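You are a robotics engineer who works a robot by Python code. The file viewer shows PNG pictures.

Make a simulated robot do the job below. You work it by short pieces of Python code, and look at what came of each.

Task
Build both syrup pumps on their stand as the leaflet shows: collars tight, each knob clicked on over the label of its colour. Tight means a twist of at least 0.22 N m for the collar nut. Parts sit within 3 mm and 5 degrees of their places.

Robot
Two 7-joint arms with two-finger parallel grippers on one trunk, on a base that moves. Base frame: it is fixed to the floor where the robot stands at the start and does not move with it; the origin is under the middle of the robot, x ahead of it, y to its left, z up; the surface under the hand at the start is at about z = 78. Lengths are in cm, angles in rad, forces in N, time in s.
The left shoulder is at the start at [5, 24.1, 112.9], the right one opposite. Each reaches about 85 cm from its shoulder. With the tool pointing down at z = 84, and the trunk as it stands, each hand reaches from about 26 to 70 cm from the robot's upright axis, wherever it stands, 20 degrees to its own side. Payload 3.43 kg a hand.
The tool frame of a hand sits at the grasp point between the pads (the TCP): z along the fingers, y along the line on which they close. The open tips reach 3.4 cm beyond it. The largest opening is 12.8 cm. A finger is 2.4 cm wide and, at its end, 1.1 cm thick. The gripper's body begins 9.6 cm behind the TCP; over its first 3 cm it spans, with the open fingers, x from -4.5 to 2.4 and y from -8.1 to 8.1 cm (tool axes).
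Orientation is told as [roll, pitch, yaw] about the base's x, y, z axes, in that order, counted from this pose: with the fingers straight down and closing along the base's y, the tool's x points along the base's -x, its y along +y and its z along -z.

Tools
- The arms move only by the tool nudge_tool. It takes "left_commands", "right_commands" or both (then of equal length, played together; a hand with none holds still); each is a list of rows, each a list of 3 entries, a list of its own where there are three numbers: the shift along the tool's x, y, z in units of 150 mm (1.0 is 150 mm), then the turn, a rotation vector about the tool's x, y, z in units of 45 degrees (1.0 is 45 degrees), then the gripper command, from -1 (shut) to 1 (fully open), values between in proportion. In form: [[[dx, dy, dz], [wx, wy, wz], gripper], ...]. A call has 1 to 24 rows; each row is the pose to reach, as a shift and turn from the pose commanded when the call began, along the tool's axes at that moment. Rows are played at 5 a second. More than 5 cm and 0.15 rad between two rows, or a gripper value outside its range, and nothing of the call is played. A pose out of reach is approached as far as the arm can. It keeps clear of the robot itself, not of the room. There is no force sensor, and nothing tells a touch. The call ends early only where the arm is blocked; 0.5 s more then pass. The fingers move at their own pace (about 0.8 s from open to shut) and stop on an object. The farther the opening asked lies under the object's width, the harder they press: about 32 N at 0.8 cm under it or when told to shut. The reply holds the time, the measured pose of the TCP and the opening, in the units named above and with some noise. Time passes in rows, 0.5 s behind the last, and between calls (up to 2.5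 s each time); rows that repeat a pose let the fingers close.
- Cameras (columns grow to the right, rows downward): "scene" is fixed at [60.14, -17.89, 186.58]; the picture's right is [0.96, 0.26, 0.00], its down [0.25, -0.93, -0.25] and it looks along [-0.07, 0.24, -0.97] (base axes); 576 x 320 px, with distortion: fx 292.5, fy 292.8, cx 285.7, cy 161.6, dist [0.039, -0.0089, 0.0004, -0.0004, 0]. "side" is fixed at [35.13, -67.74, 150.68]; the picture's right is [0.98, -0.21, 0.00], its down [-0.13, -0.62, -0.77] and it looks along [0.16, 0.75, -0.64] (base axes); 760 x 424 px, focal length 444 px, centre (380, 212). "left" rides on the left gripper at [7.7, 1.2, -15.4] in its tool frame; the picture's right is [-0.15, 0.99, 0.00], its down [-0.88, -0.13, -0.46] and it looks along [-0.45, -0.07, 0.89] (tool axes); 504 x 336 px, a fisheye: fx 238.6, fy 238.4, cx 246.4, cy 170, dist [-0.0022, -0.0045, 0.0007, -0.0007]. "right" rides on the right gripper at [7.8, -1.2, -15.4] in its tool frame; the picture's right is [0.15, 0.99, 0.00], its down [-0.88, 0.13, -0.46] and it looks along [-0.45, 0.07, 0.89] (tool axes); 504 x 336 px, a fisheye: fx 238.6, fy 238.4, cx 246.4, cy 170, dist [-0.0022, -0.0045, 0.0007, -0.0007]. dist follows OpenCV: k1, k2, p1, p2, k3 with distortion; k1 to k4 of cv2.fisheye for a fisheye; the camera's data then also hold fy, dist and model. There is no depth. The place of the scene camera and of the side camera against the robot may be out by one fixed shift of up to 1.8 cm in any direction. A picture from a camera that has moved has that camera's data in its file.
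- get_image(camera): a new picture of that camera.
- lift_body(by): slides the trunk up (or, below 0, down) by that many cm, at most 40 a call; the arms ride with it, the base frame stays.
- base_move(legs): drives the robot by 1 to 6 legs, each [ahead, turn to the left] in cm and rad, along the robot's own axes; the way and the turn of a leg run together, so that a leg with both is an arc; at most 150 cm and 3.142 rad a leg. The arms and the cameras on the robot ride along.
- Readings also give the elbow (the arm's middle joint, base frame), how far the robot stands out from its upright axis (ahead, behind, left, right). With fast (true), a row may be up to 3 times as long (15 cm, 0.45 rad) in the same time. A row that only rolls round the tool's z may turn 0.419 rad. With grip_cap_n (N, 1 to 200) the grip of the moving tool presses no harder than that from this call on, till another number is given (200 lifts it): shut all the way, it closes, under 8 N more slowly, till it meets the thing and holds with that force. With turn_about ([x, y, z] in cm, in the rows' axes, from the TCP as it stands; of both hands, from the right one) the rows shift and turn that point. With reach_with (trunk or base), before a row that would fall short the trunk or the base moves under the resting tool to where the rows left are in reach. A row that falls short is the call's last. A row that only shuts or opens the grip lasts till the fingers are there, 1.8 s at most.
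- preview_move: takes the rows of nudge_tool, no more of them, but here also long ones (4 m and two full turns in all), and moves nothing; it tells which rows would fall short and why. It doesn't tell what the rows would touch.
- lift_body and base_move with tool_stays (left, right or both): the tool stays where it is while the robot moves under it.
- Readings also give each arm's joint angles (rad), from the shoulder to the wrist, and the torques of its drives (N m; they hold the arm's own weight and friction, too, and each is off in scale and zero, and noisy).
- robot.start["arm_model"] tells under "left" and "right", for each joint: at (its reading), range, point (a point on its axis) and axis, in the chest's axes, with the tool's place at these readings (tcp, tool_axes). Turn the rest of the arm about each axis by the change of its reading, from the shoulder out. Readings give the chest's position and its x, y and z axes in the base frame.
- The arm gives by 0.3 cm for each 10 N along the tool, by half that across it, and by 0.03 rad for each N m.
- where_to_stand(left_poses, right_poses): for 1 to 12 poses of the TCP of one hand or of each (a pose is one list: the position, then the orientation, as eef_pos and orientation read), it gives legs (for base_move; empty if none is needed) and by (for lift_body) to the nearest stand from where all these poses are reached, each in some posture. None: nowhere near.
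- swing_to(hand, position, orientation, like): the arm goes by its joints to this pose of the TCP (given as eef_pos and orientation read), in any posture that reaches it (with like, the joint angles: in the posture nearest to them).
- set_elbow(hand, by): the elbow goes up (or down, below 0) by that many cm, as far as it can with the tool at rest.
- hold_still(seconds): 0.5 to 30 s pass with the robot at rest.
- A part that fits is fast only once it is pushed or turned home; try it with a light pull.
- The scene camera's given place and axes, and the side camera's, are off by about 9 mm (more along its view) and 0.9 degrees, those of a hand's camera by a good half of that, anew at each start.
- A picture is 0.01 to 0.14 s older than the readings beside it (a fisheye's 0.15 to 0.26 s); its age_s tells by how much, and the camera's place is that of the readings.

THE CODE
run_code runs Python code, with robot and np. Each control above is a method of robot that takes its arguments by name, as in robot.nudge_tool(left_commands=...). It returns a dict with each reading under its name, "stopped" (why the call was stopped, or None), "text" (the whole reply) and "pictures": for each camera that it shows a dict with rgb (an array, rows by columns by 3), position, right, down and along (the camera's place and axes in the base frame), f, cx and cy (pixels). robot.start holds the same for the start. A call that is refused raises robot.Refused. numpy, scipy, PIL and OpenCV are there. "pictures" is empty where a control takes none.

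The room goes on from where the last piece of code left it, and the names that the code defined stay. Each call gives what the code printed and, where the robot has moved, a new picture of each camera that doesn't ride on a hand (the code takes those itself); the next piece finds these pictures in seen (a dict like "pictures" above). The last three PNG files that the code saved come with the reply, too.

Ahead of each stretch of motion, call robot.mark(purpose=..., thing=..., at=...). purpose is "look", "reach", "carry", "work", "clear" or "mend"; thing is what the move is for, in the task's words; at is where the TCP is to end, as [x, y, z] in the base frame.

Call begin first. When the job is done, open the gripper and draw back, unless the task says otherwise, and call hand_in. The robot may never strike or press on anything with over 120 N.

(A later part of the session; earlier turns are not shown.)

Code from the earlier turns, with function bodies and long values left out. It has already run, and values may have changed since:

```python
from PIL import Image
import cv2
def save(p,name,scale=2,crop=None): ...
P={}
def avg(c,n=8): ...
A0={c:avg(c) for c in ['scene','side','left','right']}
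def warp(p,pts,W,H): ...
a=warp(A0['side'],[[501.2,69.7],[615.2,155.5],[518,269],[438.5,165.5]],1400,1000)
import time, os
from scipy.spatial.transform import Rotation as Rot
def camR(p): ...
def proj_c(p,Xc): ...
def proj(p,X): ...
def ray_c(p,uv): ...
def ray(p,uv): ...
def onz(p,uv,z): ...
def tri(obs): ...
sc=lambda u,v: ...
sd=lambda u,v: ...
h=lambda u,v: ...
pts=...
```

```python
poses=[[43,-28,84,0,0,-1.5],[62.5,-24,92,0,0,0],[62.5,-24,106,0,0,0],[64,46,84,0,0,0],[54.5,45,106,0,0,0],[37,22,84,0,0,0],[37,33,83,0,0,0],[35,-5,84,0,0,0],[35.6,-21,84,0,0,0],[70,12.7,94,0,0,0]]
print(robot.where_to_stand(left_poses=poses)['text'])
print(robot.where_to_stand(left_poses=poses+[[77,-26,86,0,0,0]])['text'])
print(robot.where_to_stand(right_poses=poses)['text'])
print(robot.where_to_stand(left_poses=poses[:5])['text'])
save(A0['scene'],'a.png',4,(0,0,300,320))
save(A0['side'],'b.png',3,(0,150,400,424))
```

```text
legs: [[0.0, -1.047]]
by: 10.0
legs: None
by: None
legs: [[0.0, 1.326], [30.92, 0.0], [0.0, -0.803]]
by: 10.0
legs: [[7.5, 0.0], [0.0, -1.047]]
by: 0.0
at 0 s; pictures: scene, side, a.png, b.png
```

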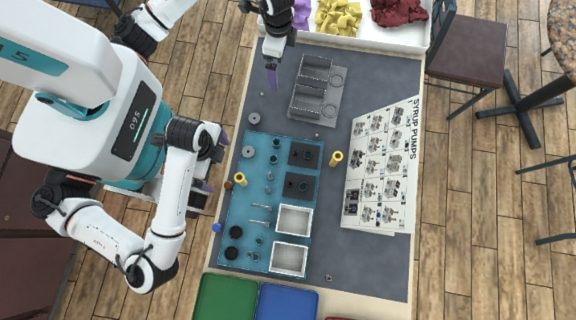

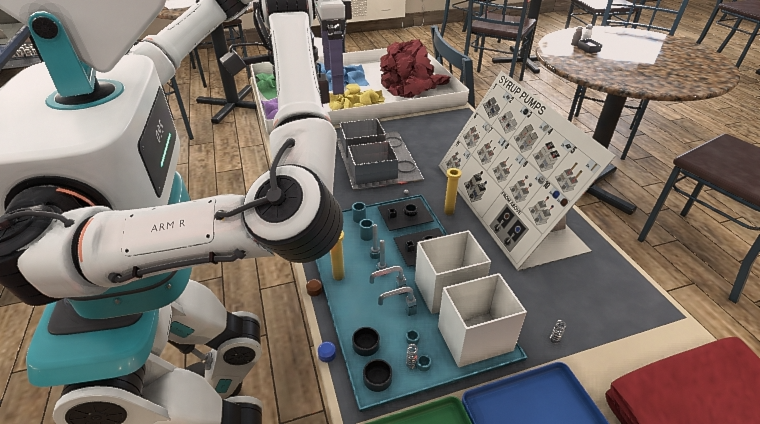

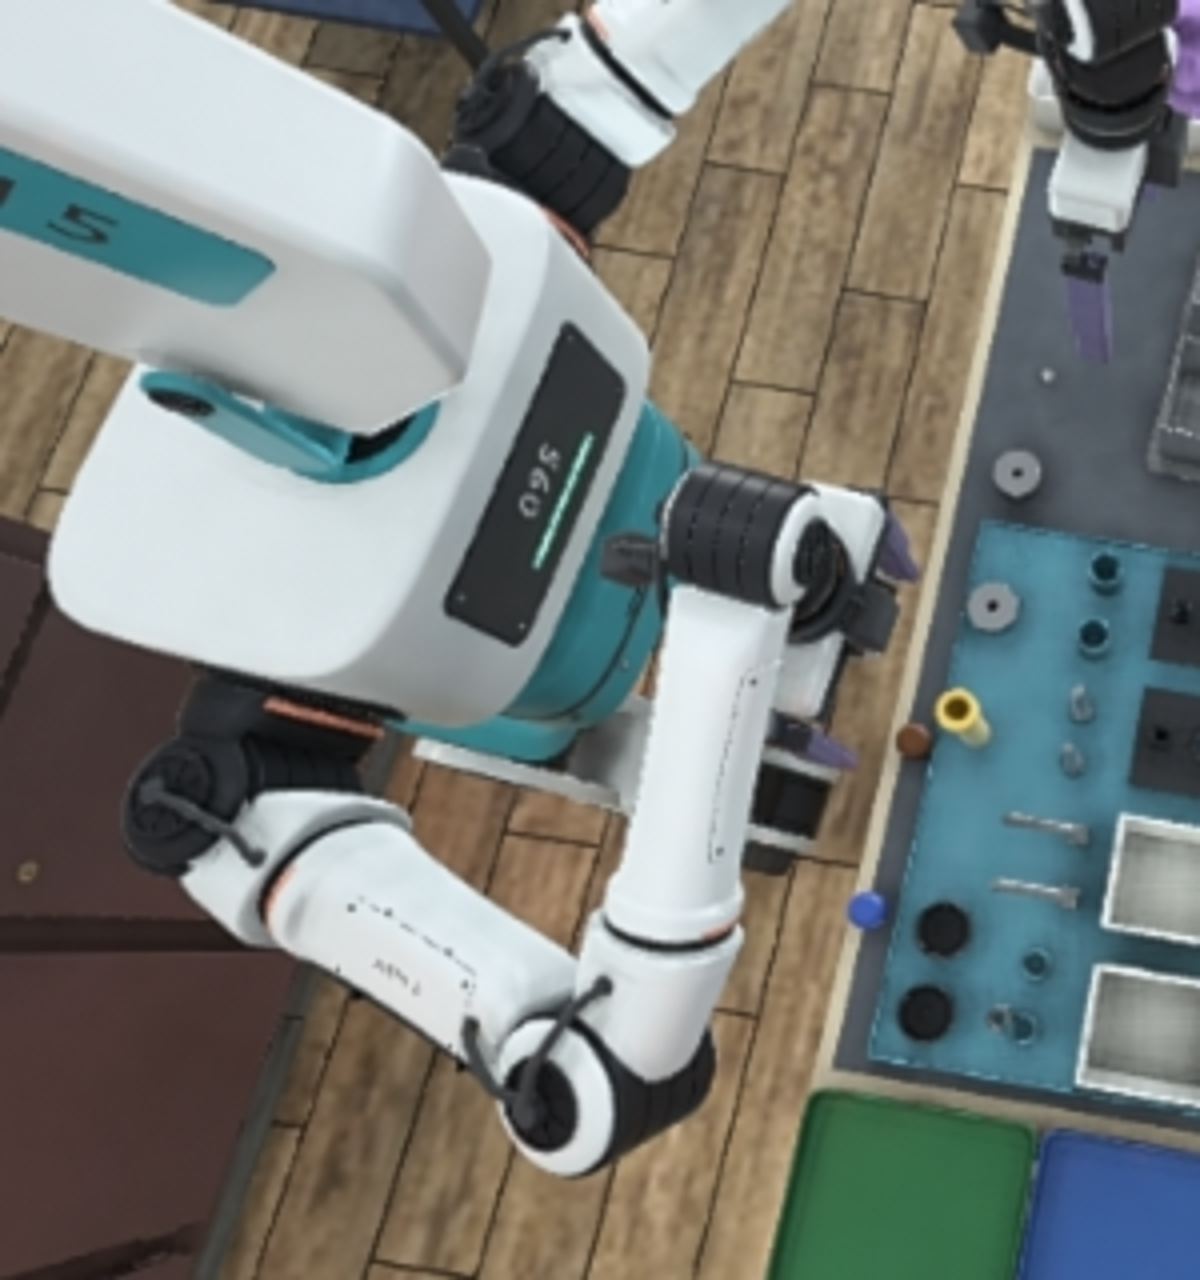

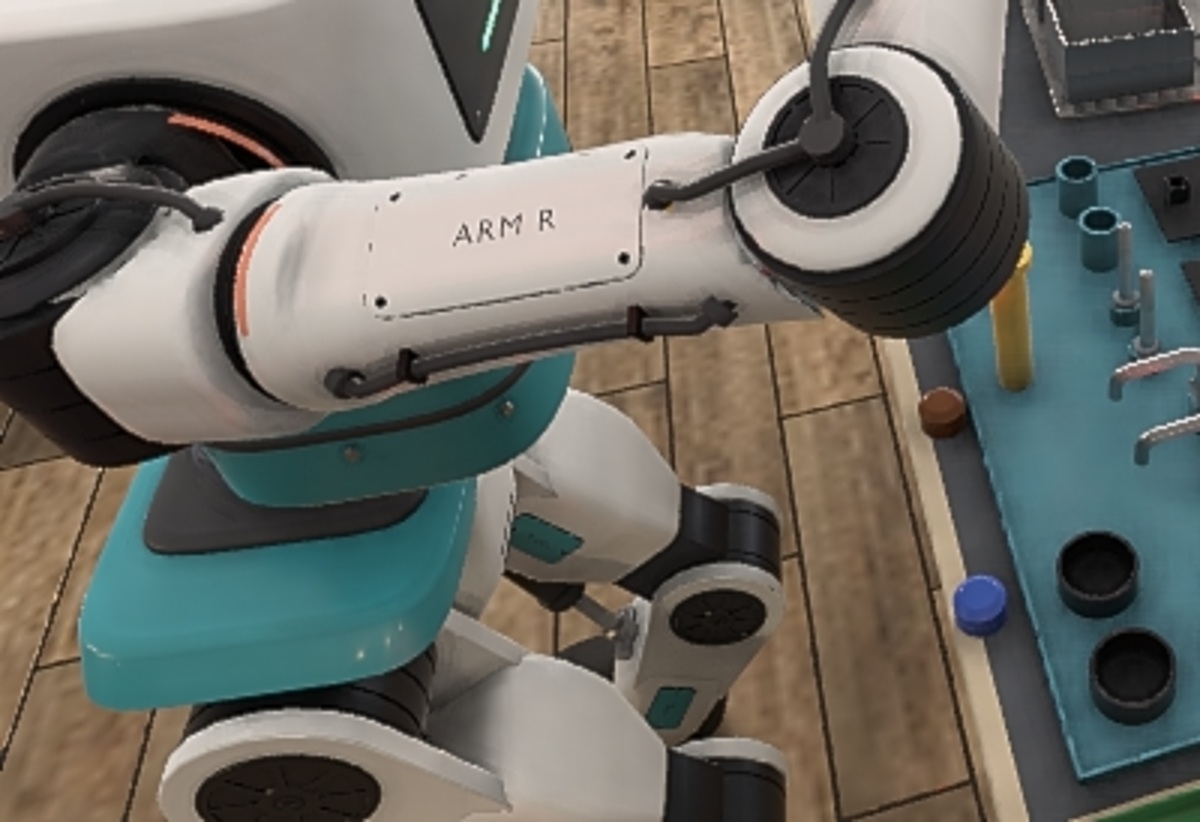

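```python
print('booth floor edge',onz(A0['scene'],[[100,187],[75,250],[55,318]],0))
print('booth top?',onz(A0['scene'],[[12,132],[70,235]],75))
AM=robot.start['arm_model']
def fk(q,hand='left',pts=False):
    m=AM[hand]; T=np.eye(4); out=[]; axs=[]
    for i in range(7):
        a=np.array(m['axis'][i]); a=a/np.linalg.norm(a); p=np.array(m['point'][i])
        out.append(T[:3,:3]@p+T[:3,3]); axs.append(T[:3,:3]@a)
        th=q[i]-m['at'][i]; K=np.array([[0,-a[2],a[1]],[a[2],0,-a[0]],[-a[1],a[0],0]])
        R=np.eye(3)+np.sin(th)*K+(1-np.cos(th))*K@K
        Ti=np.eye(4); Ti[:3,:3]=R; Ti[:3,3]=p-R@p; T=T@Ti
    P=T[:3,:3]@np.array(m['tcp'])+T[:3,3]; R=T[:3,:3]@np.array(m['tool_axes']).T
    return (P,R,np.array(out),np.array(axs)) if pts else (P,R)
R0=np.diag([-1.,1,-1])
def o2R(o): return Rot.from_euler('xyz',o).as_matrix()@R0
def R2o(R): return Rot.from_matrix(R@R0).as_euler('xyz')
def Rz(a): return Rot.from_euler('z',a).as_matrix()
def Ry(a): return Rot.from_euler('y',a).as_matrix()
def Rx(a): return Rot.from_euler('x',a).as_matrix()
LO=np.array(AM['left']['range'])[:,0]; HI=np.array(AM['left']['range'])[:,1]
def ik(P,R,q0,base=(0,0,0,113),hand='left',marg=0.05,it=60):
    Rb=Rz(base[2]); Pc=Rb.T@(np.array(P,float)-[base[0],base[1],base[3]]); Rc=Rb.T@R
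    q=np.clip(np.array(q0,float),LO+marg,HI-marg)
    for k in range(it):
        p,r,o,a=fk(q,hand,True)
        e=np.r_[(Pc-p)/30,Rot.from_matrix(Rc@r.T).as_rotvec()]
        if np.linalg.norm(e)<1e-3: break
        J=np.r_[np.cross(a,p-o).T/30,a.T]
        free=np.ones(7,bool)
        for _ in range(3):
            Jf=J*free; dq=Jf.T@np.linalg.solve(Jf@Jf.T+0.002*np.eye(6),e)
            bad=((q<=LO+marg+1e-6)&(dq<0))|((q>=HI-marg-1e-6)&(dq>0))
            if not bad.any(): break
            free&=~bad
        dq*=min(1,0.3/max(1e-9,np.abs(dq).max())); q=np.clip(q+dq,LO+marg,HI-marg)
    p,r,o,a=fk(q,hand,True)
    return q,np.linalg.norm(Pc-p)+30*np.linalg.norm(Rot.from_matrix(Rc@r.T).as_rotvec()),Rb@o[3]+[base[0],base[1],base[3]]
q0=np.array(AM['left']['at'])
tg={'cup':[43,-28,83],'jar':[62.5,-24,91],'jarUp':[62.5,-24,106],'ringB':[64,46,83],'standUp':[54.5,45,110],'standA':[55,32,108],'collarA':[37,22,83],'collarB':[38.7,8,83],'ballB':[37,33,82.5],'brown':[35,-5,83],'blue':[35.6,-21,83],'barrelA':[70,12.7,93],'barrelB':[40,-3,93],'barrelBup':[40,-3,102],'springA':[77,-26,85]}
for base in [(0,0,-0.8,113),(0,0,-0.8,123),(0,0,-1.05,113),(0,0,-1.05,123),(4,0,-0.9,118)]:
    print(base)
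    for k,Pt in tg.items():
        best=None
        for s in [q0,[0.8,0.8,-0.8,1.5,-1,1.5,-1],[0.3,1.2,-0.5,1.5,-1.4,1.5,-1],[0,1.5,0,1,-1.5,1.5,0]]:
            q,e,el=ik(Pt,o2R([0,0,0]),s,base)
            if best is None or e<best[1]-0.05: best=(q,e,el)
        print('  ',k,best[0].round(2),round(best[1],1),best[2].round(0))
```

```text
booth floor edge [[-62.07  -18.131   0.   ]
 [-60.115 -57.036   0.   ]
 [-54.336 -93.247   0.   ]]
booth top? [[-54.639  -6.575  75.   ]
 [-15.801 -36.99   75.   ]]
(0, 0, -0.8, 113)
   cup [ 1.56  0.45 -1.76  1.51 -1.57  1.38 -1.29] 0.0 [ 49.   1. 112.]
   jar [ 1.64  0.54 -1.67  0.96 -1.48  1.56 -1.93] 0.0 [ 50.   3. 115.]
   jarUp [ 1.88  0.43 -1.63  0.74 -1.44  1.83 -2.02] 0.0 [ 48.   1. 122.]
   ringB [ 1.62  2.02 -1.82  1.31 -1.62  1.35 -2.95] 6.8 [ 33.  42. 112.]
   standUp [ 1.23  2.29 -0.91  1.49 -1.4   1.96 -2.95] 5.6 [ 26.  43. 121.]
   standA [ 1.15  2.21 -0.85  1.7  -1.26  1.9  -2.71] 0.0 [ 29.  42. 121.]
   collarA [ 1.65  2.49 -1.93  2.46 -1.78  1.45 -2.35] 5.1 [ 19.  44. 110.]
   collarB [ 1.51  1.69 -1.84  2.46 -1.76  1.38 -1.55] 4.9 [ 42.  36. 113.]
   ballB [ 0.42  2.52 -1.8   2.38 -1.33  0.29 -2.79] 0.0 [ 28.  34. 135.]
   brown [ 1.56  1.07 -1.84  2.46 -1.8   1.4  -0.93] 0.1 [ 51.  20. 112.]
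   blue [ 1.58  0.57 -1.79  1.94 -1.64  1.37 -0.97] 0.0 [ 51.   4. 113.]
   barrelA [ 1.77  1.47 -1.68  1.39 -1.57  1.66 -2.42] 0.0 [ 46.  31. 114.]
   barrelB [ 1.8   1.27 -1.67  2.42 -1.43  1.6  -1.19] 0.0 [ 49.  26. 115.]
   barrelBup [ 2.01  1.21 -1.54  2.32 -1.15  1.78 -1.19] 0.0 [ 49.  25. 118.]
   springA [ 1.48  0.22 -1.    0.08 -2.17  1.46 -2.5 ] 8.4 [ 46.  -5. 111.]
(0, 0, -0.8, 123)
   cup [ 1.38  0.4  -1.81  1.38 -1.69  1.23 -1.32] 0.0 [ 48.  -0. 117.]
   jar [ 1.48  0.52 -1.7   0.91 -1.53  1.38 -1.94] 0.0 [ 50.   3. 120.]
   jarUp [ 1.72  0.53 -1.65  0.93 -1.46  1.65 -1.94] 0.0 [ 50.   3. 127.]
   ringB [-1.1   1.11  0.87  1.21 -1.78  1.22 -2.95] 7.2 [ 34.  41. 116.]
   standUp [ 1.58  2.26 -1.21  1.58 -1.6   1.92 -2.95] 4.7 [ 26.  44. 124.]
   standA [ 1.73  2.16 -1.35  1.85 -1.56  1.93 -2.67] 0.0 [ 29.  43. 121.]
   collarA [ 1.46  2.26 -2.33  2.44 -2.24  1.01 -1.99] 0.0 [ 26.  44. 124.]
   collarB [ 1.29  1.56 -2.09  2.44 -2.23  1.09 -1.3 ] 0.0 [ 44.  34. 121.]
   ballB [ 1.34  2.5  -2.25  2.22 -1.98  0.82 -2.52] 0.0 [ 19.  44. 127.]
   brown [ 1.31  1.   -1.97  2.31 -2.12  1.24 -0.9 ] 0.0 [ 51.  18. 117.]
   blue [ 1.38  0.53 -1.87  1.82 -1.84  1.23 -0.98] 0.0 [ 50.   3. 117.]
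   barrelA [ 1.59  1.45 -1.8   1.38 -1.53  1.37 -2.42] 0.0 [ 47.  31. 123.]
   barrelB [ 1.56  1.25 -1.83  2.4  -1.77  1.39 -1.17] 0.0 [ 50.  25. 122.]
   barrelBup [ 1.78  1.27 -1.68  2.42 -1.47  1.58 -1.19] 0.0 [ 49.  26. 125.]
   springA [ 1.34  0.23 -1.66  0.08 -1.43  1.27 -2.49] 9.7 [ 45.  -5. 116.]
(0, 0, -1.05, 113)
   cup [ 1.57  0.85 -1.77  1.8  -1.62  1.37 -1.14] 0.0 [ 53.  -0. 113.]
   jar [ 1.68  1.02 -1.69  1.34 -1.51  1.56 -1.78] 0.0 [ 54.   5. 115.]
   jarUp [ 1.94  0.93 -1.63  1.18 -1.45  1.88 -1.83] 0.0 [ 53.   3. 120.]
   ringB [ 1.72  2.44 -1.73  1.3  -1.82  1.44 -2.95] 11.4 [ 31.  38. 109.]
   standUp [ 1.32  2.52 -1.04  1.43 -1.49  1.96 -2.95] 11.5 [ 29.  37. 120.]
   standA [ 1.32  2.52 -1.02  1.64 -1.33  1.96 -2.87] 1.1 [ 29.  37. 120.]
   collarA [ 0.31  2.52 -1.95  2.46 -1.02  0.09 -2.95] 3.7 [ 37.  24. 136.]
   collarB [ 1.56  2.24 -1.94  2.46 -1.74  1.36 -1.86] 8.4 [ 37.  36. 113.]
   ballB [ 0.05  2.34 -2.2   2.26 -1.92 -0.42 -2.17] 0.0 [ 43.  21. 133.]
   brown [ 1.49  1.4  -1.83  2.46 -1.76  1.39 -1.01] 6.5 [ 53.  16. 112.]
   blue [ 1.58  0.93 -1.82  2.18 -1.7   1.37 -0.83] 0.0 [ 54.   2. 113.]
   barrelA [ 1.92  1.9  -1.66  1.52 -1.7   1.8  -2.48] 0.0 [ 46.  29. 110.]
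   barrelB [ 1.79  1.66 -1.61  2.46 -1.37  1.72 -1.27] 4.5 [ 50.  24. 113.]
   barrelBup [ 2.09  1.59 -1.48  2.46 -1.06  1.95 -1.12] 0.8 [ 51.  22. 114.]
   springA [ 1.49  0.53 -1.7   0.08 -1.4   1.47 -2.54] 2.5 [ 49.  -9. 111.]
(0, 0, -1.05, 123)
   cup [ 1.38  0.78 -1.84  1.67 -1.76  1.19 -1.15] 0.0 [ 53.  -2. 118.]
   jar [ 1.5   1.   -1.74  1.3  -1.54  1.34 -1.79] 0.0 [ 54.   4. 121.]
   jarUp [ 1.77  1.01 -1.67  1.31 -1.49  1.67 -1.79] 0.0 [ 54.   5. 126.]
   ringB [-1.1   0.73  1.14  1.25 -2.04  1.33 -2.95] 11.9 [ 33.  35. 112.]
   standUp [ 1.59  2.52 -1.23  1.54 -1.67  1.96 -2.95] 10.2 [ 29.  38. 123.]
   standA [ 1.69  2.52 -1.28  1.79 -1.59  1.96 -2.84] 1.0 [ 29.  38. 121.]
   collarA [ 1.16  2.51 -2.39  2.41 -2.3   0.65 -1.98] 0.0 [ 29.  37. 131.]
   collarB [ 1.4   2.   -2.35  2.46 -2.32  0.98 -1.43] 2.0 [ 43.  32. 124.]
   ballB [ 0.92  2.45 -2.48  2.12 -1.87  0.19 -2.45] 0.0 [ 32.  35. 136.]
   brown [ 1.25  1.33 -2.06  2.46 -2.27  1.17 -0.79] 0.4 [ 53.  15. 119.]
   blue [ 1.36  0.86 -1.9   2.05 -1.94  1.21 -0.82] 0.0 [ 53.   1. 118.]
   barrelA [ 1.78  1.9  -1.9   1.5  -1.63  1.44 -2.48] 0.0 [ 45.  29. 121.]
   barrelB [ 1.53  1.65 -1.85  2.46 -1.77  1.38 -1.27] 3.8 [ 50.  24. 122.]
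   barrelBup [ 1.76  1.67 -1.63  2.46 -1.41  1.69 -1.28] 4.7 [ 50.  24. 123.]
   springA [ 1.3   0.51 -1.15  0.08 -1.88  1.33 -2.54] 4.1 [ 49.  -9. 116.]
(4, 0, -0.9, 118)
   cup [ 1.48  0.54 -1.81  1.66 -1.68  1.3  -1.1 ] 0.0 [ 54.  -1. 115.]
   jar [ 1.59  0.78 -1.71  1.32 -1.53  1.45 -1.71] 0.0 [ 57.   5. 118.]
   jarUp [ 1.84  0.74 -1.64  1.24 -1.42  1.74 -1.73] 0.0 [ 56.   5. 124.]
   ringB [ 1.3   2.17 -1.98  1.41 -1.39  0.98 -2.95] 7.4 [ 37.  40. 122.]
   standUp [ 1.46  2.52 -1.1   1.68 -1.48  1.96 -2.95] 6.3 [ 27.  42. 122.]
   standA [ 1.34  2.5  -1.11  1.92 -1.28  1.8  -2.74] 0.0 [ 27.  41. 124.]
   collarA [ 1.15  2.52 -2.19  2.46 -2.    0.76 -2.26] 5.6 [ 27.  41. 127.]
   collarB [ 1.35  1.73 -2.07  2.46 -2.03  1.13 -1.43] 7.9 [ 48.  33. 118.]
   ballB [ 0.72  2.51 -2.25  2.35 -1.98  0.25 -2.37] 0.0 [ 31.  36. 135.]
   brown [ 1.37  1.02 -1.93  2.46 -2.02  1.34 -0.73] 2.8 [ 57.  13. 114.]
   blue [ 1.48  0.61 -1.86  2.04 -1.8   1.3  -0.77] 0.0 [ 55.   0. 115.]
   barrelA [ 1.75  1.76 -1.76  1.66 -1.6   1.56 -2.33] 0.0 [ 48.  33. 117.]
   barrelB [ 1.65  1.3  -1.73  2.46 -1.56  1.52 -1.08] 4.6 [ 55.  21. 118.]
   barrelBup [ 1.91  1.3  -1.56  2.46 -1.2   1.72 -1.05] 3.2 [ 55.  22. 121.]
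   springA [ 1.42  0.31 -1.68  0.08 -1.42  1.39 -2.47] 2.9 [ 50.  -8. 113.]
at 0 s; pictures: none, as the robot has not moved
```

```python
def mount(p,pos,ori):
    R=o2R(ori); return R.T@(p['position']-np.array(pos)), R.T@camR(p)
S=robot.start
mL=mount(A0['left'],S['left_eef_pos'],S['left_orientation']); print(mL, S['left_eef_pos'],S['left_orientation'])
def view(p,name,scale=3,crop=None,curves=(),dots=(),gamma=1.0,grid=0):
    im=np.asarray(p['rgb'] if isinstance(p,dict) else p).astype(float)
    if gamma!=1: im=255*(im/255)**gamma
    im=np.clip(im,0,255).astype(np.uint8)
    if crop is None: crop=(0,0,im.shape[1],im.shape[0])
    crop=[int(c) for c in crop]; x0,y0=max(0,crop[0]),max(0,crop[1]); im=im[y0:crop[3],x0:crop[2]]
    im=cv2.resize(im,None,fx=scale,fy=scale,interpolation=cv2.INTER_CUBIC).copy()
    T=lambda uv:((np.atleast_2d(uv)-[x0,y0]+.5)*scale-.5)
    cols=[(255,0,0),(0,255,0),(255,255,0),(0,255,255),(255,0,255),(255,140,0)]
    for i,c in enumerate(curves):
        cv2.polylines(im,[np.clip(T(c)*16,-1e6,1e6).astype(np.int32)],False,cols[i%6],1,cv2.LINE_AA,4)
    for i,d in enumerate(dots):
        for u in T(d): cv2.circle(im,(int(u[0]*16),int(u[1]*16)),24,cols[i%6],-1,cv2.LINE_AA,4)
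    if grid:
        for x in range((x0//grid+1)*grid,crop[2],grid):
            u=int(T([x,0])[0,0]); cv2.line(im,(u,0),(u,8),(255,255,0),1); cv2.putText(im,str(x),(u-12,22),0,.42,(255,255,0),1,cv2.LINE_AA)
        for y in range((y0//grid+1)*grid,crop[3],grid):
            v=int(T([0,y])[0,1]); cv2.line(im,(0,v),(8,v),(255,255,0),1); cv2.putText(im,str(y),(10,v+4),0,.42,(255,255,0),1,cv2.LINE_AA)
    if name: Image.fromarray(im).save(name)
    return im
pt=dict(A0['left']); 
def projT(X,m=None):
    m=m or mL; return proj_c(A0['left'],(np.atleast_2d(np.array(X,float))-m[0])@m[1])
cv=[]
for s in (-1,1):
    cv.append(projT([[1.2,s*6.4,-3],[1.2,s*6.4,3.4],[-1.2,s*6.4,3.4],[-1.2,s*6.4,-3]]))
    cv.append(projT([[1.2,s*6.4,3.4],[1.2,s*7.5,3.4],[1.2,s*7.5,0]]))
view(A0['left'],'a.png',4,(80,100,460,280),cv,grid=20)
view(A0['left'],'b.png',8,(220,80,380,205),grid=20,gamma=.8)
view(A0['right'],'c.png',6,(110,90,340,245),grid=20,gamma=.7)
```

```text
(array([  7.729,   1.175, -15.484]), array([[-0.145, -0.882, -0.449],
       [ 0.989, -0.128, -0.069],
       [ 0.003, -0.454,  0.891]])) [46.16, 28.36, 111.19] [0.001, -0.002, 0.0]
at 0 s; pictures: a.png, b.png, c.png
```

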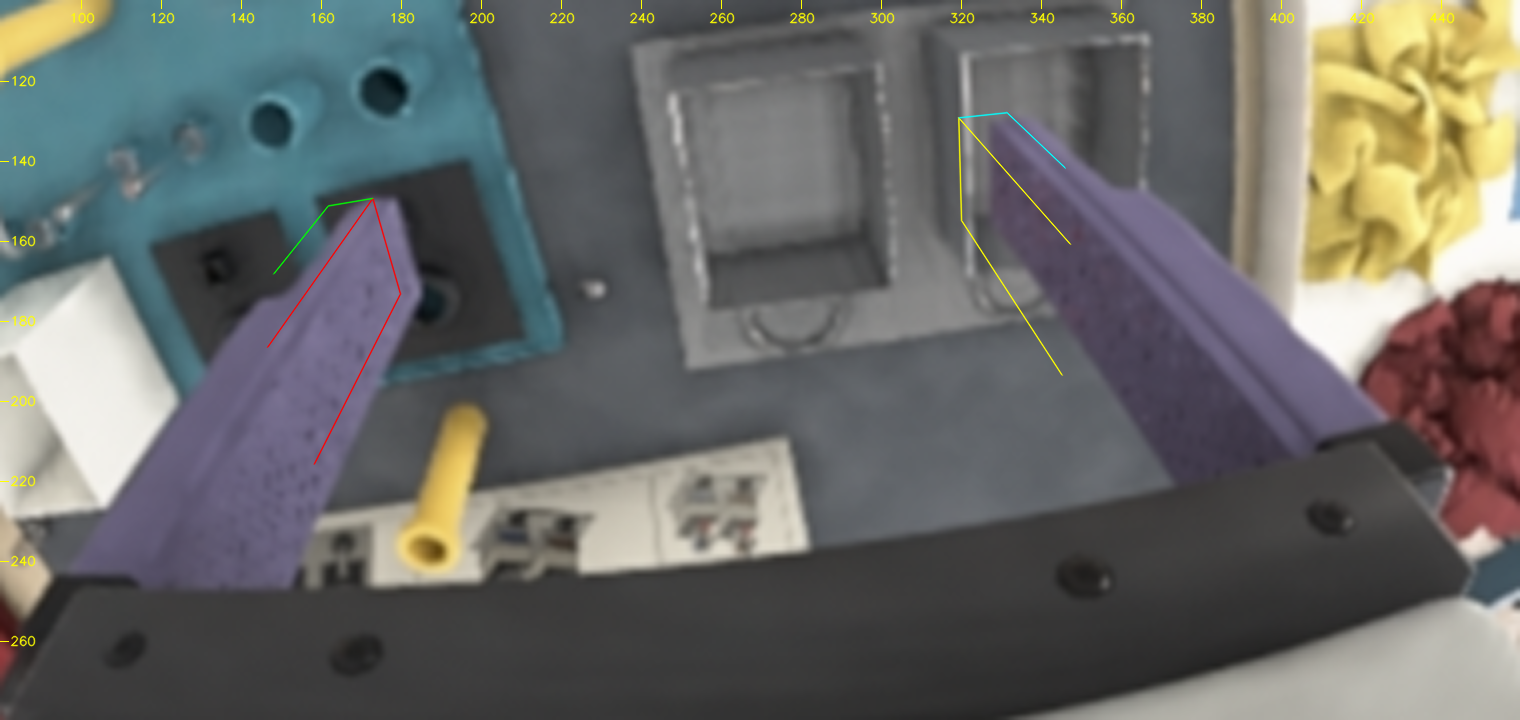

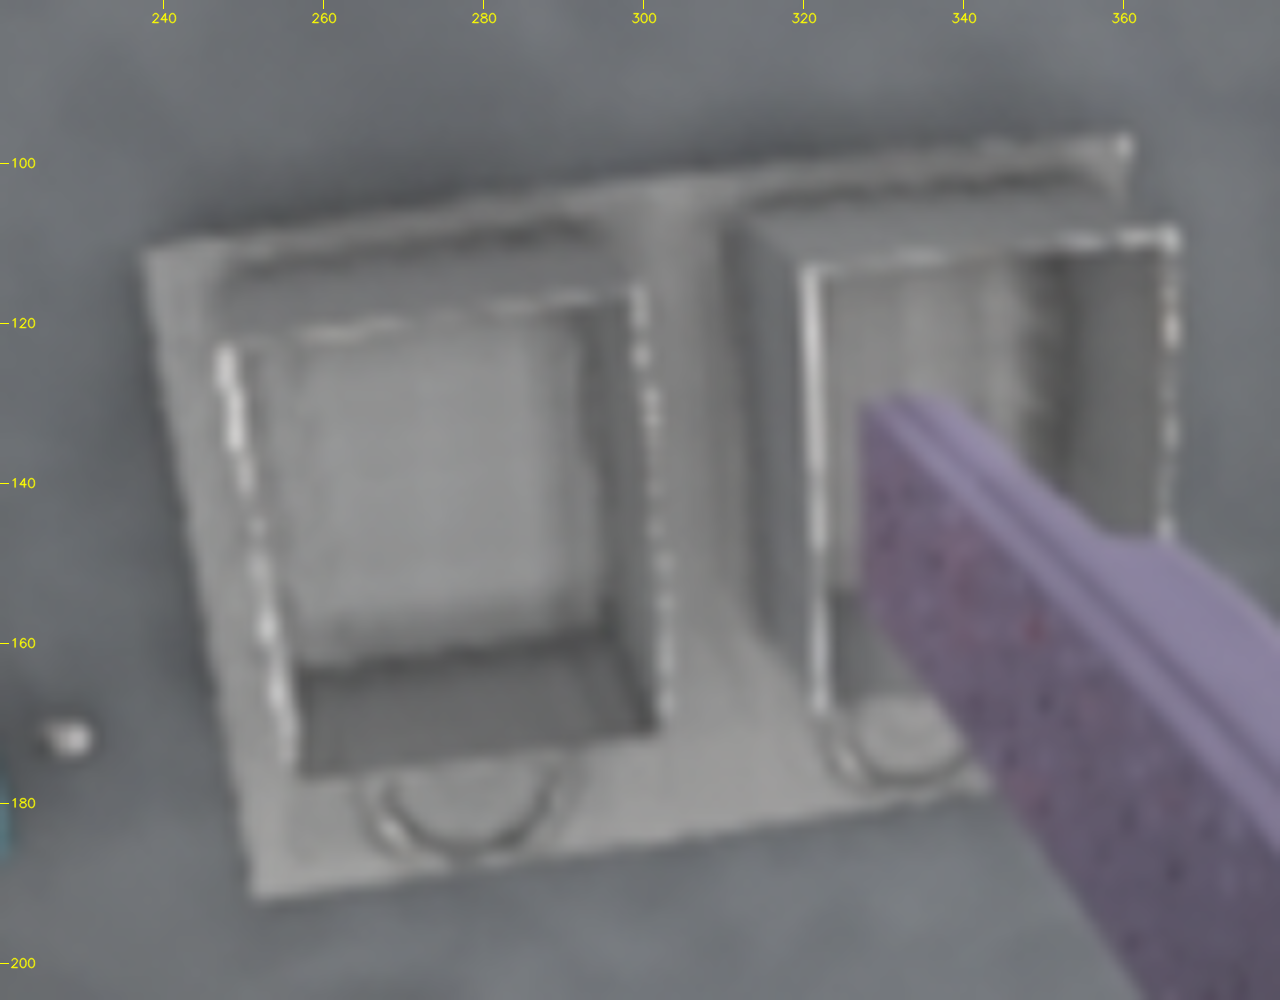

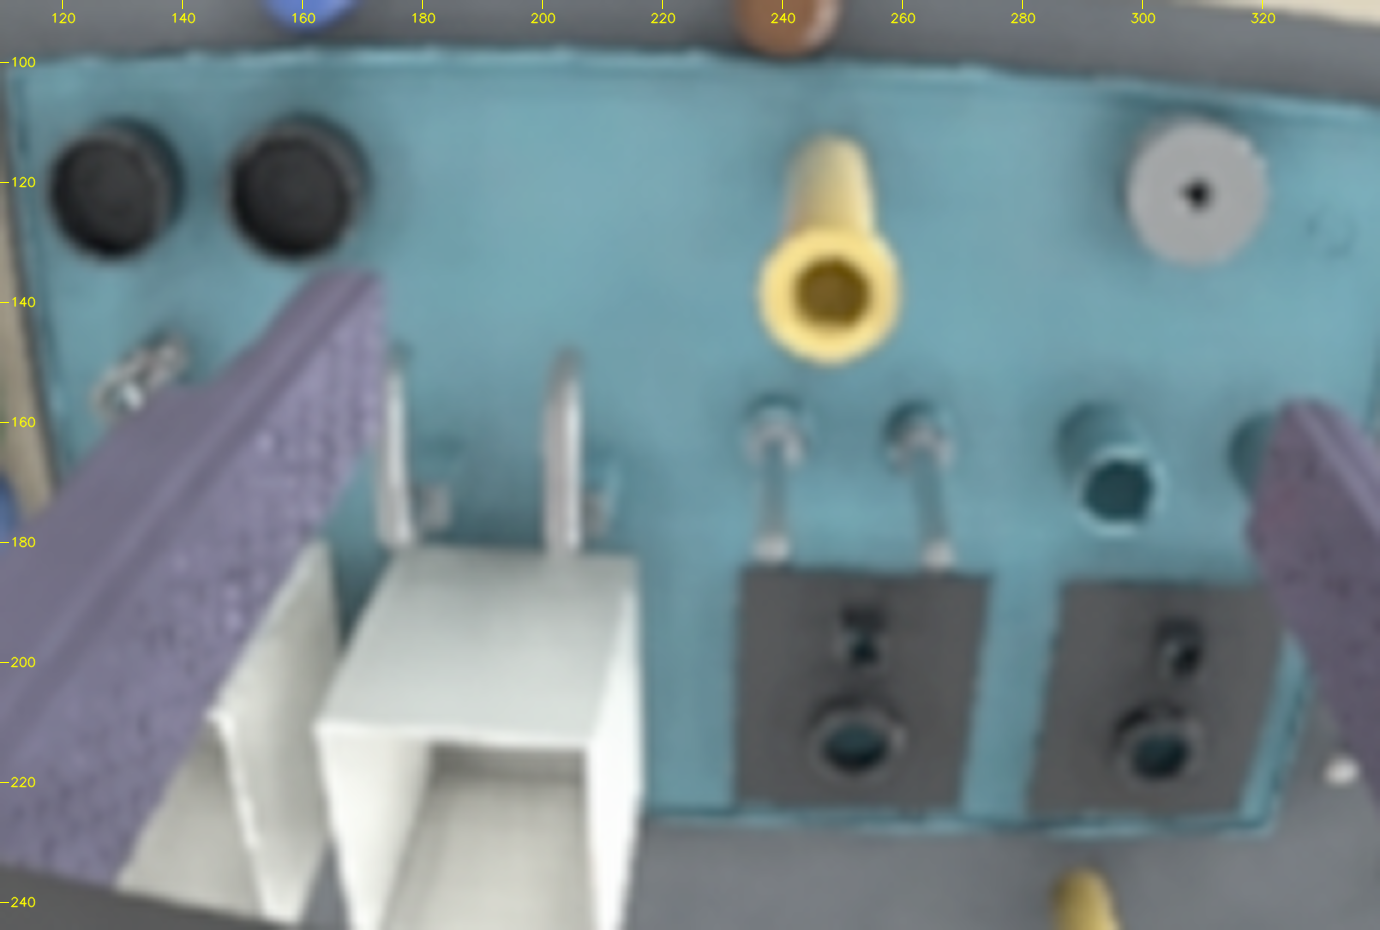

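```python
import pickle
LOG=[]; V={}
def snap(name,r,cams=('left',),n=6):
    d={'r':{k:v for k,v in r.items() if k not in('pictures','arm_model')}}
    for c in cams: d[c]=avg(c,n)
    V[name]=d
    return d
def rd(r):
    print('t',r['time'],'stopped',r['stopped'],'pos',r['left_eef_pos'],'ori',r['left_orientation'],'grip',r['left_grip_width'],'\n q',r['left_joint angles'],'tq',r['left_joint torques'],'elb',r['left_elbow'],'chest',r['chest position'],'base',r['robot x, y, heading'])
V['s0']={'r':{k:v for k,v in S.items() if k not in('pictures','arm_model')},**A0}
robot.mark(purpose='reach',thing='drip cup',at=[42.7,-20.7,83])
r=robot.lift_body(by=9); rd(r); snap('s1',r,('left','right'))
r=robot.base_move(legs=[[0,-0.8]]); rd(r); print(r['text']); snap('s2',r,('left','right','scene','side'))
view(V['s1']['left'],'a.png',2.5,grid=20);view(V['s2']['left'],'b.png',2.5,grid=20)
```

```text
t 1.6 stopped None pos [46.1, 28.4, 120.13] ori [0.001, -0.002, 0.0] grip 12.79 
 q [2.004, 0.841, -1.489, 1.531, -1.279, 1.979, -2.379] tq [13.38, -2.56, 5.88, -0.64, 0.06, 0.14, -0.12] elb [24.94, 46.13, 130.94] chest [0.06, -0.13, 121.88] base [-0.07, -0.31, -0.003]
t 4.2 stopped None pos [52.68, -12.88, 120.17] ori [-0.001, -0.001, -0.793] grip 12.79 
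 q [2.005, 0.841, -1.487, 1.529, -1.278, 1.981, -2.379] tq [12.98, -1.84, 5.98, -0.01, 0.04, -0.07, -0.07] elb [50.53, 14.36, 131.59] chest [0.05, -0.11, 121.88] base [0.15, 0.01, -0.796]
time: 4.2
left_eef_pos: [52.68, -12.88, 120.17]
left_orientation: [-0.001, -0.001, -0.793]
left_grip_width: 12.79
left_joint angles: [2.005, 0.841, -1.487, 1.529, -1.278, 1.981, -2.379]
left_joint torques: [12.98, -1.84, 5.98, -0.01, 0.04, -0.07, -0.07]
left_elbow: [50.53, 14.36, 131.59]
right_eef_pos: [22.6, -29.68, 118.37]
right_orientation: [0.002, 0.001, -0.795]
right_grip_width: 12.79
right_joint angles: [1.77, 0.304, -1.141, 1.738, -1.276, 2.007, -1.599]
right_joint torques: [12.71, -0.09, 5.97, -0.9, 0.15, 0.08, -0.04]
right_elbow: [1.67, -47.01, 128.84]
trunk travel left (down, up): [-39.0, 1.1]
robot x, y, heading: [0.15, 0.01, -0.796]
stands out: [50.9, 28.0, 52.4, 37.9]
chest position: [0.05, -0.11, 121.88]
chest axes: [[0.7014, -0.7128, 0.0001], [0.7128, 0.7014, -0.0003], [0.0002, 0.0003, 1.0]]
at 4 s; pictures: scene, side, a.png, b.png
```

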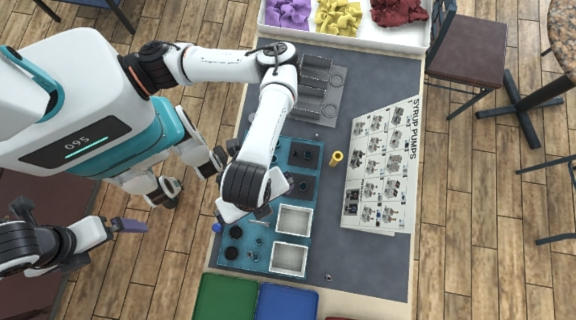

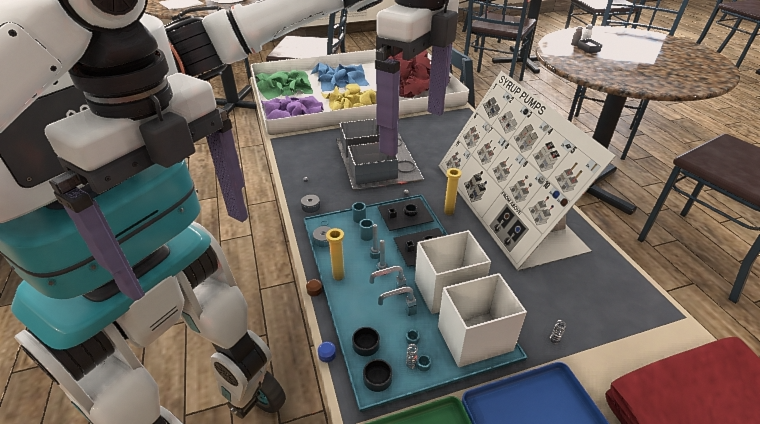

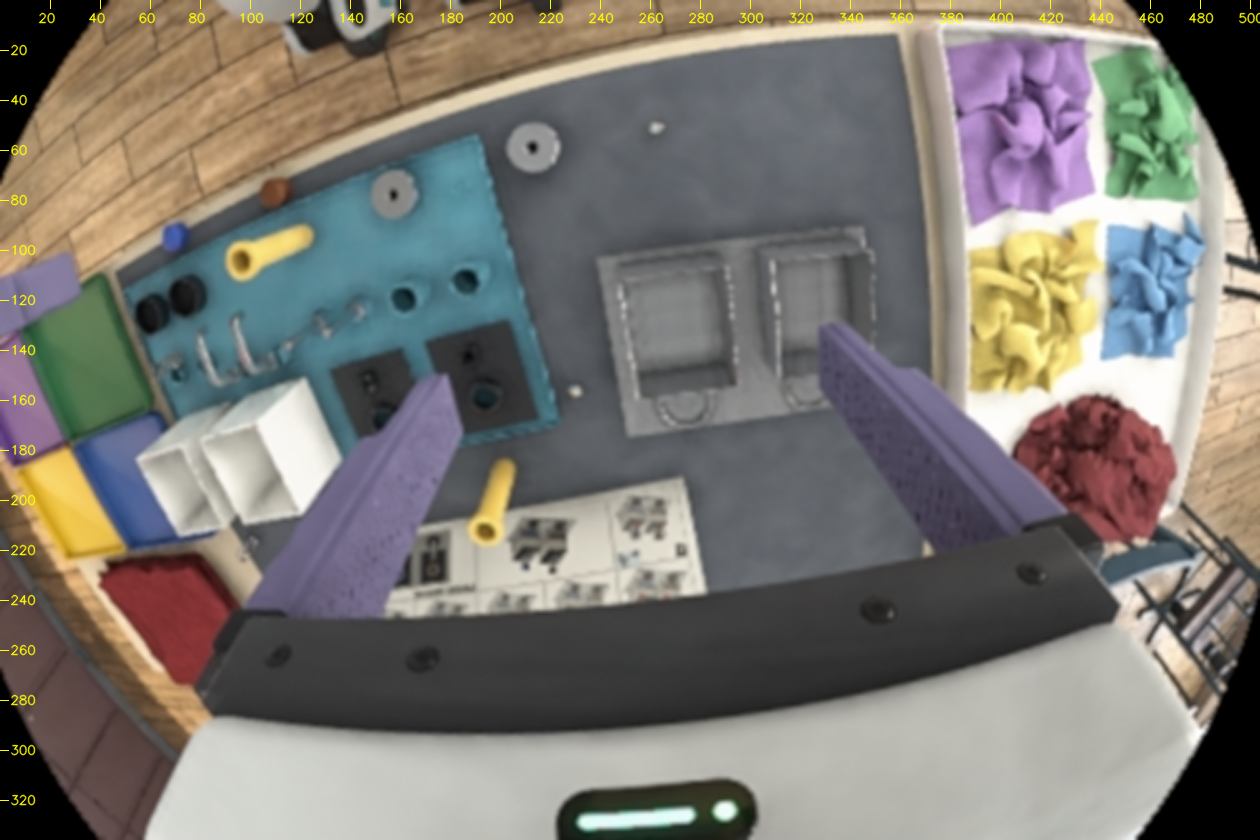

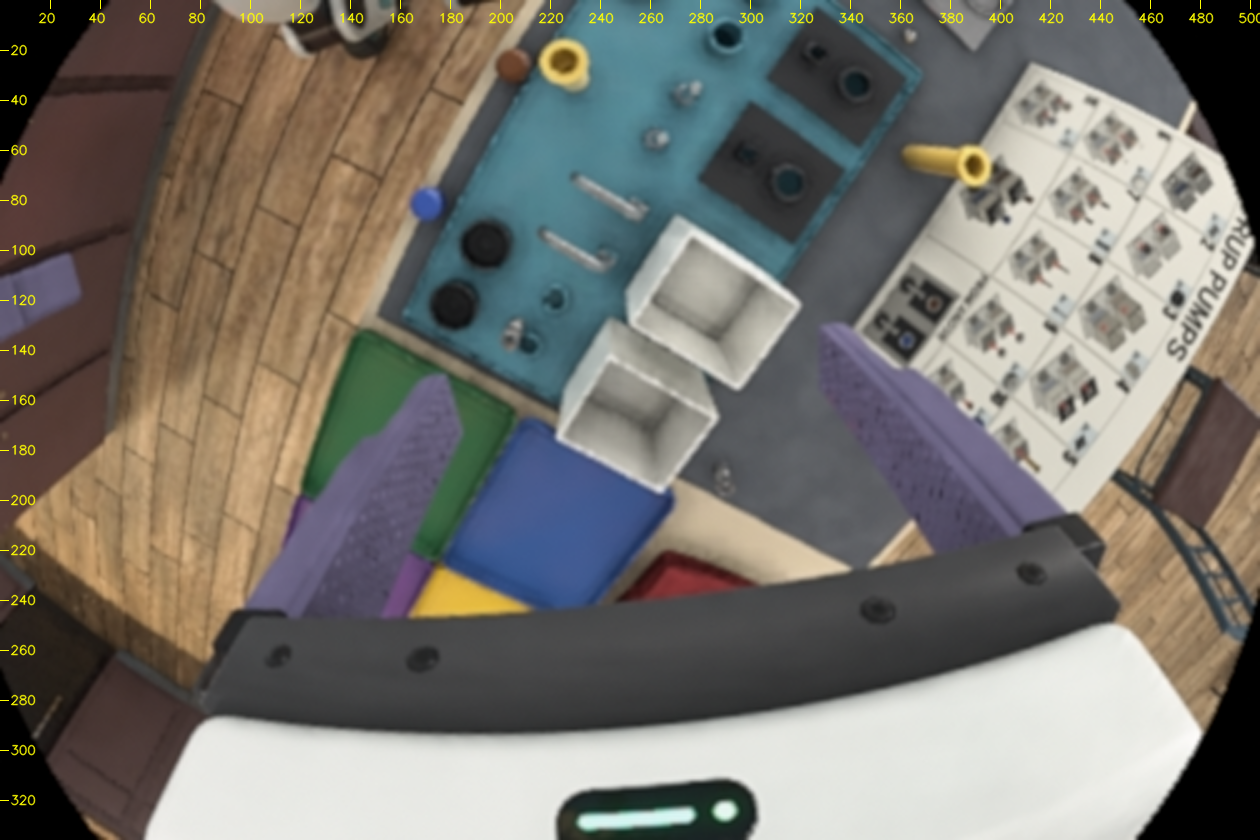

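```python
ST={'P':np.array([52.68,-12.88,120.17]),'R':o2R([0,-0.001,-0.793]),'yaw':-0.793,'pitch':0.,'roll':0.,'g':12.8,'r':r}
def W2R(w): return o2R([w[6] if len(w)>6 else 0,w[4],w[3]])
def path(wps,rad=5,v=4.5,w=0.14,acc=1.6,minrows=2):
    cur=np.r_[ST['P'],ST['yaw'],ST['pitch'],ST['g'],ST['roll']]
    W=[cur]
    for q in wps:
        q=list(q)+[None]*(7-len(q)); W.append(np.array([W[-1][i] if q[i] is None else q[i] for i in range(7)],float))
    W=np.array(W); rads=rad if hasattr(rad,'__len__') else [rad]*len(W)
    pts=[W[0]]
    for i in range(1,len(W)-1):
        a,b,c=W[i-1],W[i],W[i+1]; la=np.linalg.norm((b-a)[:3])+1e-9; lc=np.linalg.norm((c-b)[:3])+1e-9
        fa=min(rads[i-1]/la,0.5 if i>1 else 0.8); fc=min(rads[i-1]/lc,0.5 if i<len(W)-2 else 0.8)
        p0=b+(a-b)*fa; p2=b+(c-b)*fc
        for t in np.linspace(0,1,15): pts.append((1-t)**2*p0+2*t*(1-t)*b+t*t*p2)
    pts.append(W[-1]); pts=np.array(pts); d=np.diff(pts,axis=0)
    ds=np.maximum(np.linalg.norm(d[:,:3],axis=1)/v,np.linalg.norm(d[:,[3,4,6]],axis=1)/w)+1e-9
    s=np.r_[0,np.cumsum(ds)]; L=s[-1]
    n=minrows
    while True:
        k=np.arange(n); sp=np.minimum(1,np.minimum((k+1)/(acc+1),(n-k)/(acc+1.4)))
        if sp.sum()>=L: break
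        n+=1
    u=np.cumsum(sp)/sp.sum()*L
    return np.array([np.interp(u,s,pts[:,j]) for j in range(7)]).T
def rows_of(T):
    out=[]
    for t in T:
        dp=ST['R'].T@(t[:3]-ST['P'])/15; dw=Rot.from_matrix(ST['R'].T@W2R(t)).as_rotvec()/(np.pi/4)
        out.append([[float(x) for x in dp],[float(x) for x in dw],float(np.clip(t[5]/6.4-1,-1,1))])
    return out
def play(T,right=None,quiet=False,**kw):
    T=np.array(T); nch=int(np.ceil(len(T)/24)); 
    for ch in np.array_split(T,nch):
        a=dict(left_commands=rows_of(ch))
        if right is not None: a['right_commands']=right
        r=robot.nudge_tool(**a,**kw); t=ch[-1]
        ST.update(P=t[:3].copy(),R=W2R(t),yaw=t[3],pitch=t[4],g=t[5],roll=t[6],r=r)
        dp=np.array(r['left_eef_pos'])-ST['P']; dw=Rot.from_matrix(o2R(r['left_orientation'])@ST['R'].T).as_rotvec()
        LOG.append((t.copy(),{k:v for k,v in r.items() if k!='pictures'}))
        if not quiet:
            print('rows',len(ch),'cmd',t.round(3),'dev',dp.round(2),dw.round(3)); rd(r)
        if r['stopped'] or 'short' in r['text']:
            print('!!',r['text']); break
    return r
def go(wps,rad=5,v=4.5,w=0.14,acc=1.6,minrows=2,**kw): return play(path(wps,rad,v,w,acc,minrows),**kw)
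def prev(wps,rad=5,v=4.5,w=0.14):
    T=path(wps,rad,v,w); n=len(T)
    if n>24: T=T[np.linspace(0,n-1,24).round().astype(int)]
    p=robot.preview_move(left_commands=rows_of(T)); print(n,'rows:',p['text']); return p
wp=[[42.7,-20.7,94,np.pi/2,0,7.5]]
p=prev(wp); print(p.keys())
```

```text
19 rows: every row is in reach
dict_keys(['stopped', 'text', 'every row is in reach', 'pictures'])
at 4 s; pictures: scene, side
```

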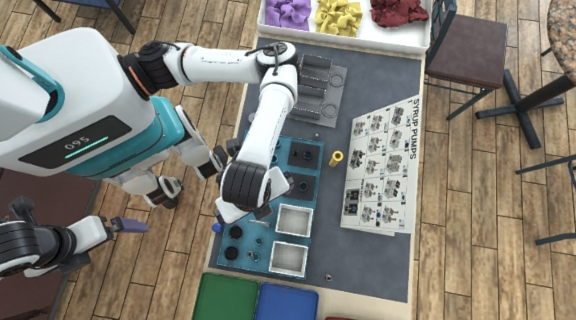

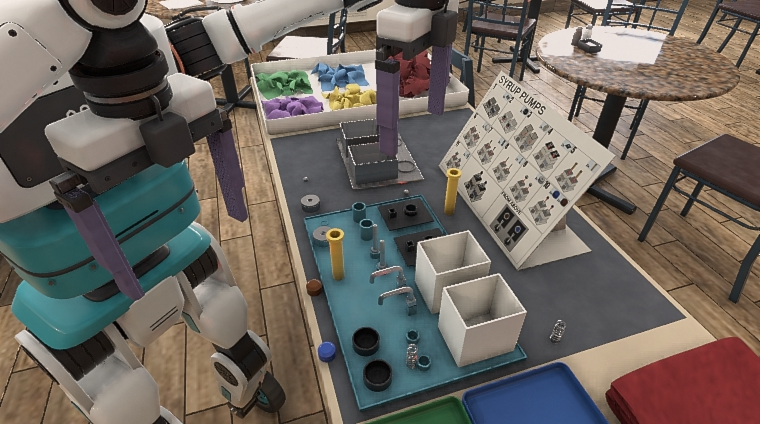

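```python
T=path(wp); n=len(T)
u=(1-np.cos(np.pi*np.minimum(1,np.arange(1,n+1)/12)))/2
right=[[[0,float(-12/15*x),0],[0,0,0],1] for x in u]
print(robot.preview_move(right_commands=right)['text'])
robot.mark(purpose='reach',thing='drip cup',at=[42.7,-20.7,83])
r=play(T,right=right); print(r['right_eef_pos'],r['right_elbow']); snap('c1',r,('left','scene','side'))
view(V['c1']['left'],'a.png',3,grid=20)
```

```text
every row is in reach
rows 19 cmd [ 42.7   -20.7    94.      1.571   0.      7.5     0.   ] dev [-0.14 -0.02  0.06] [0.001 0.    0.004]
t 8.4 stopped None pos [42.56, -20.72, 94.06] ori [0.0, -0.001, 1.575] grip 7.51 
 q [1.756, 0.639, -1.939, 1.813, -1.484, 1.288, 0.361] tq [13.76, 0.0, 6.5, 0.41, -0.01, 0.07, -0.11] elb [50.56, 6.67, 125.99] chest [0.04, -0.14, 121.84] base [0.15, 0.01, -0.796]
[14.07, -38.11, 118.3] [-12.4, -49.51, 132.8]
at 8 s; pictures: scene, side, a.png
```

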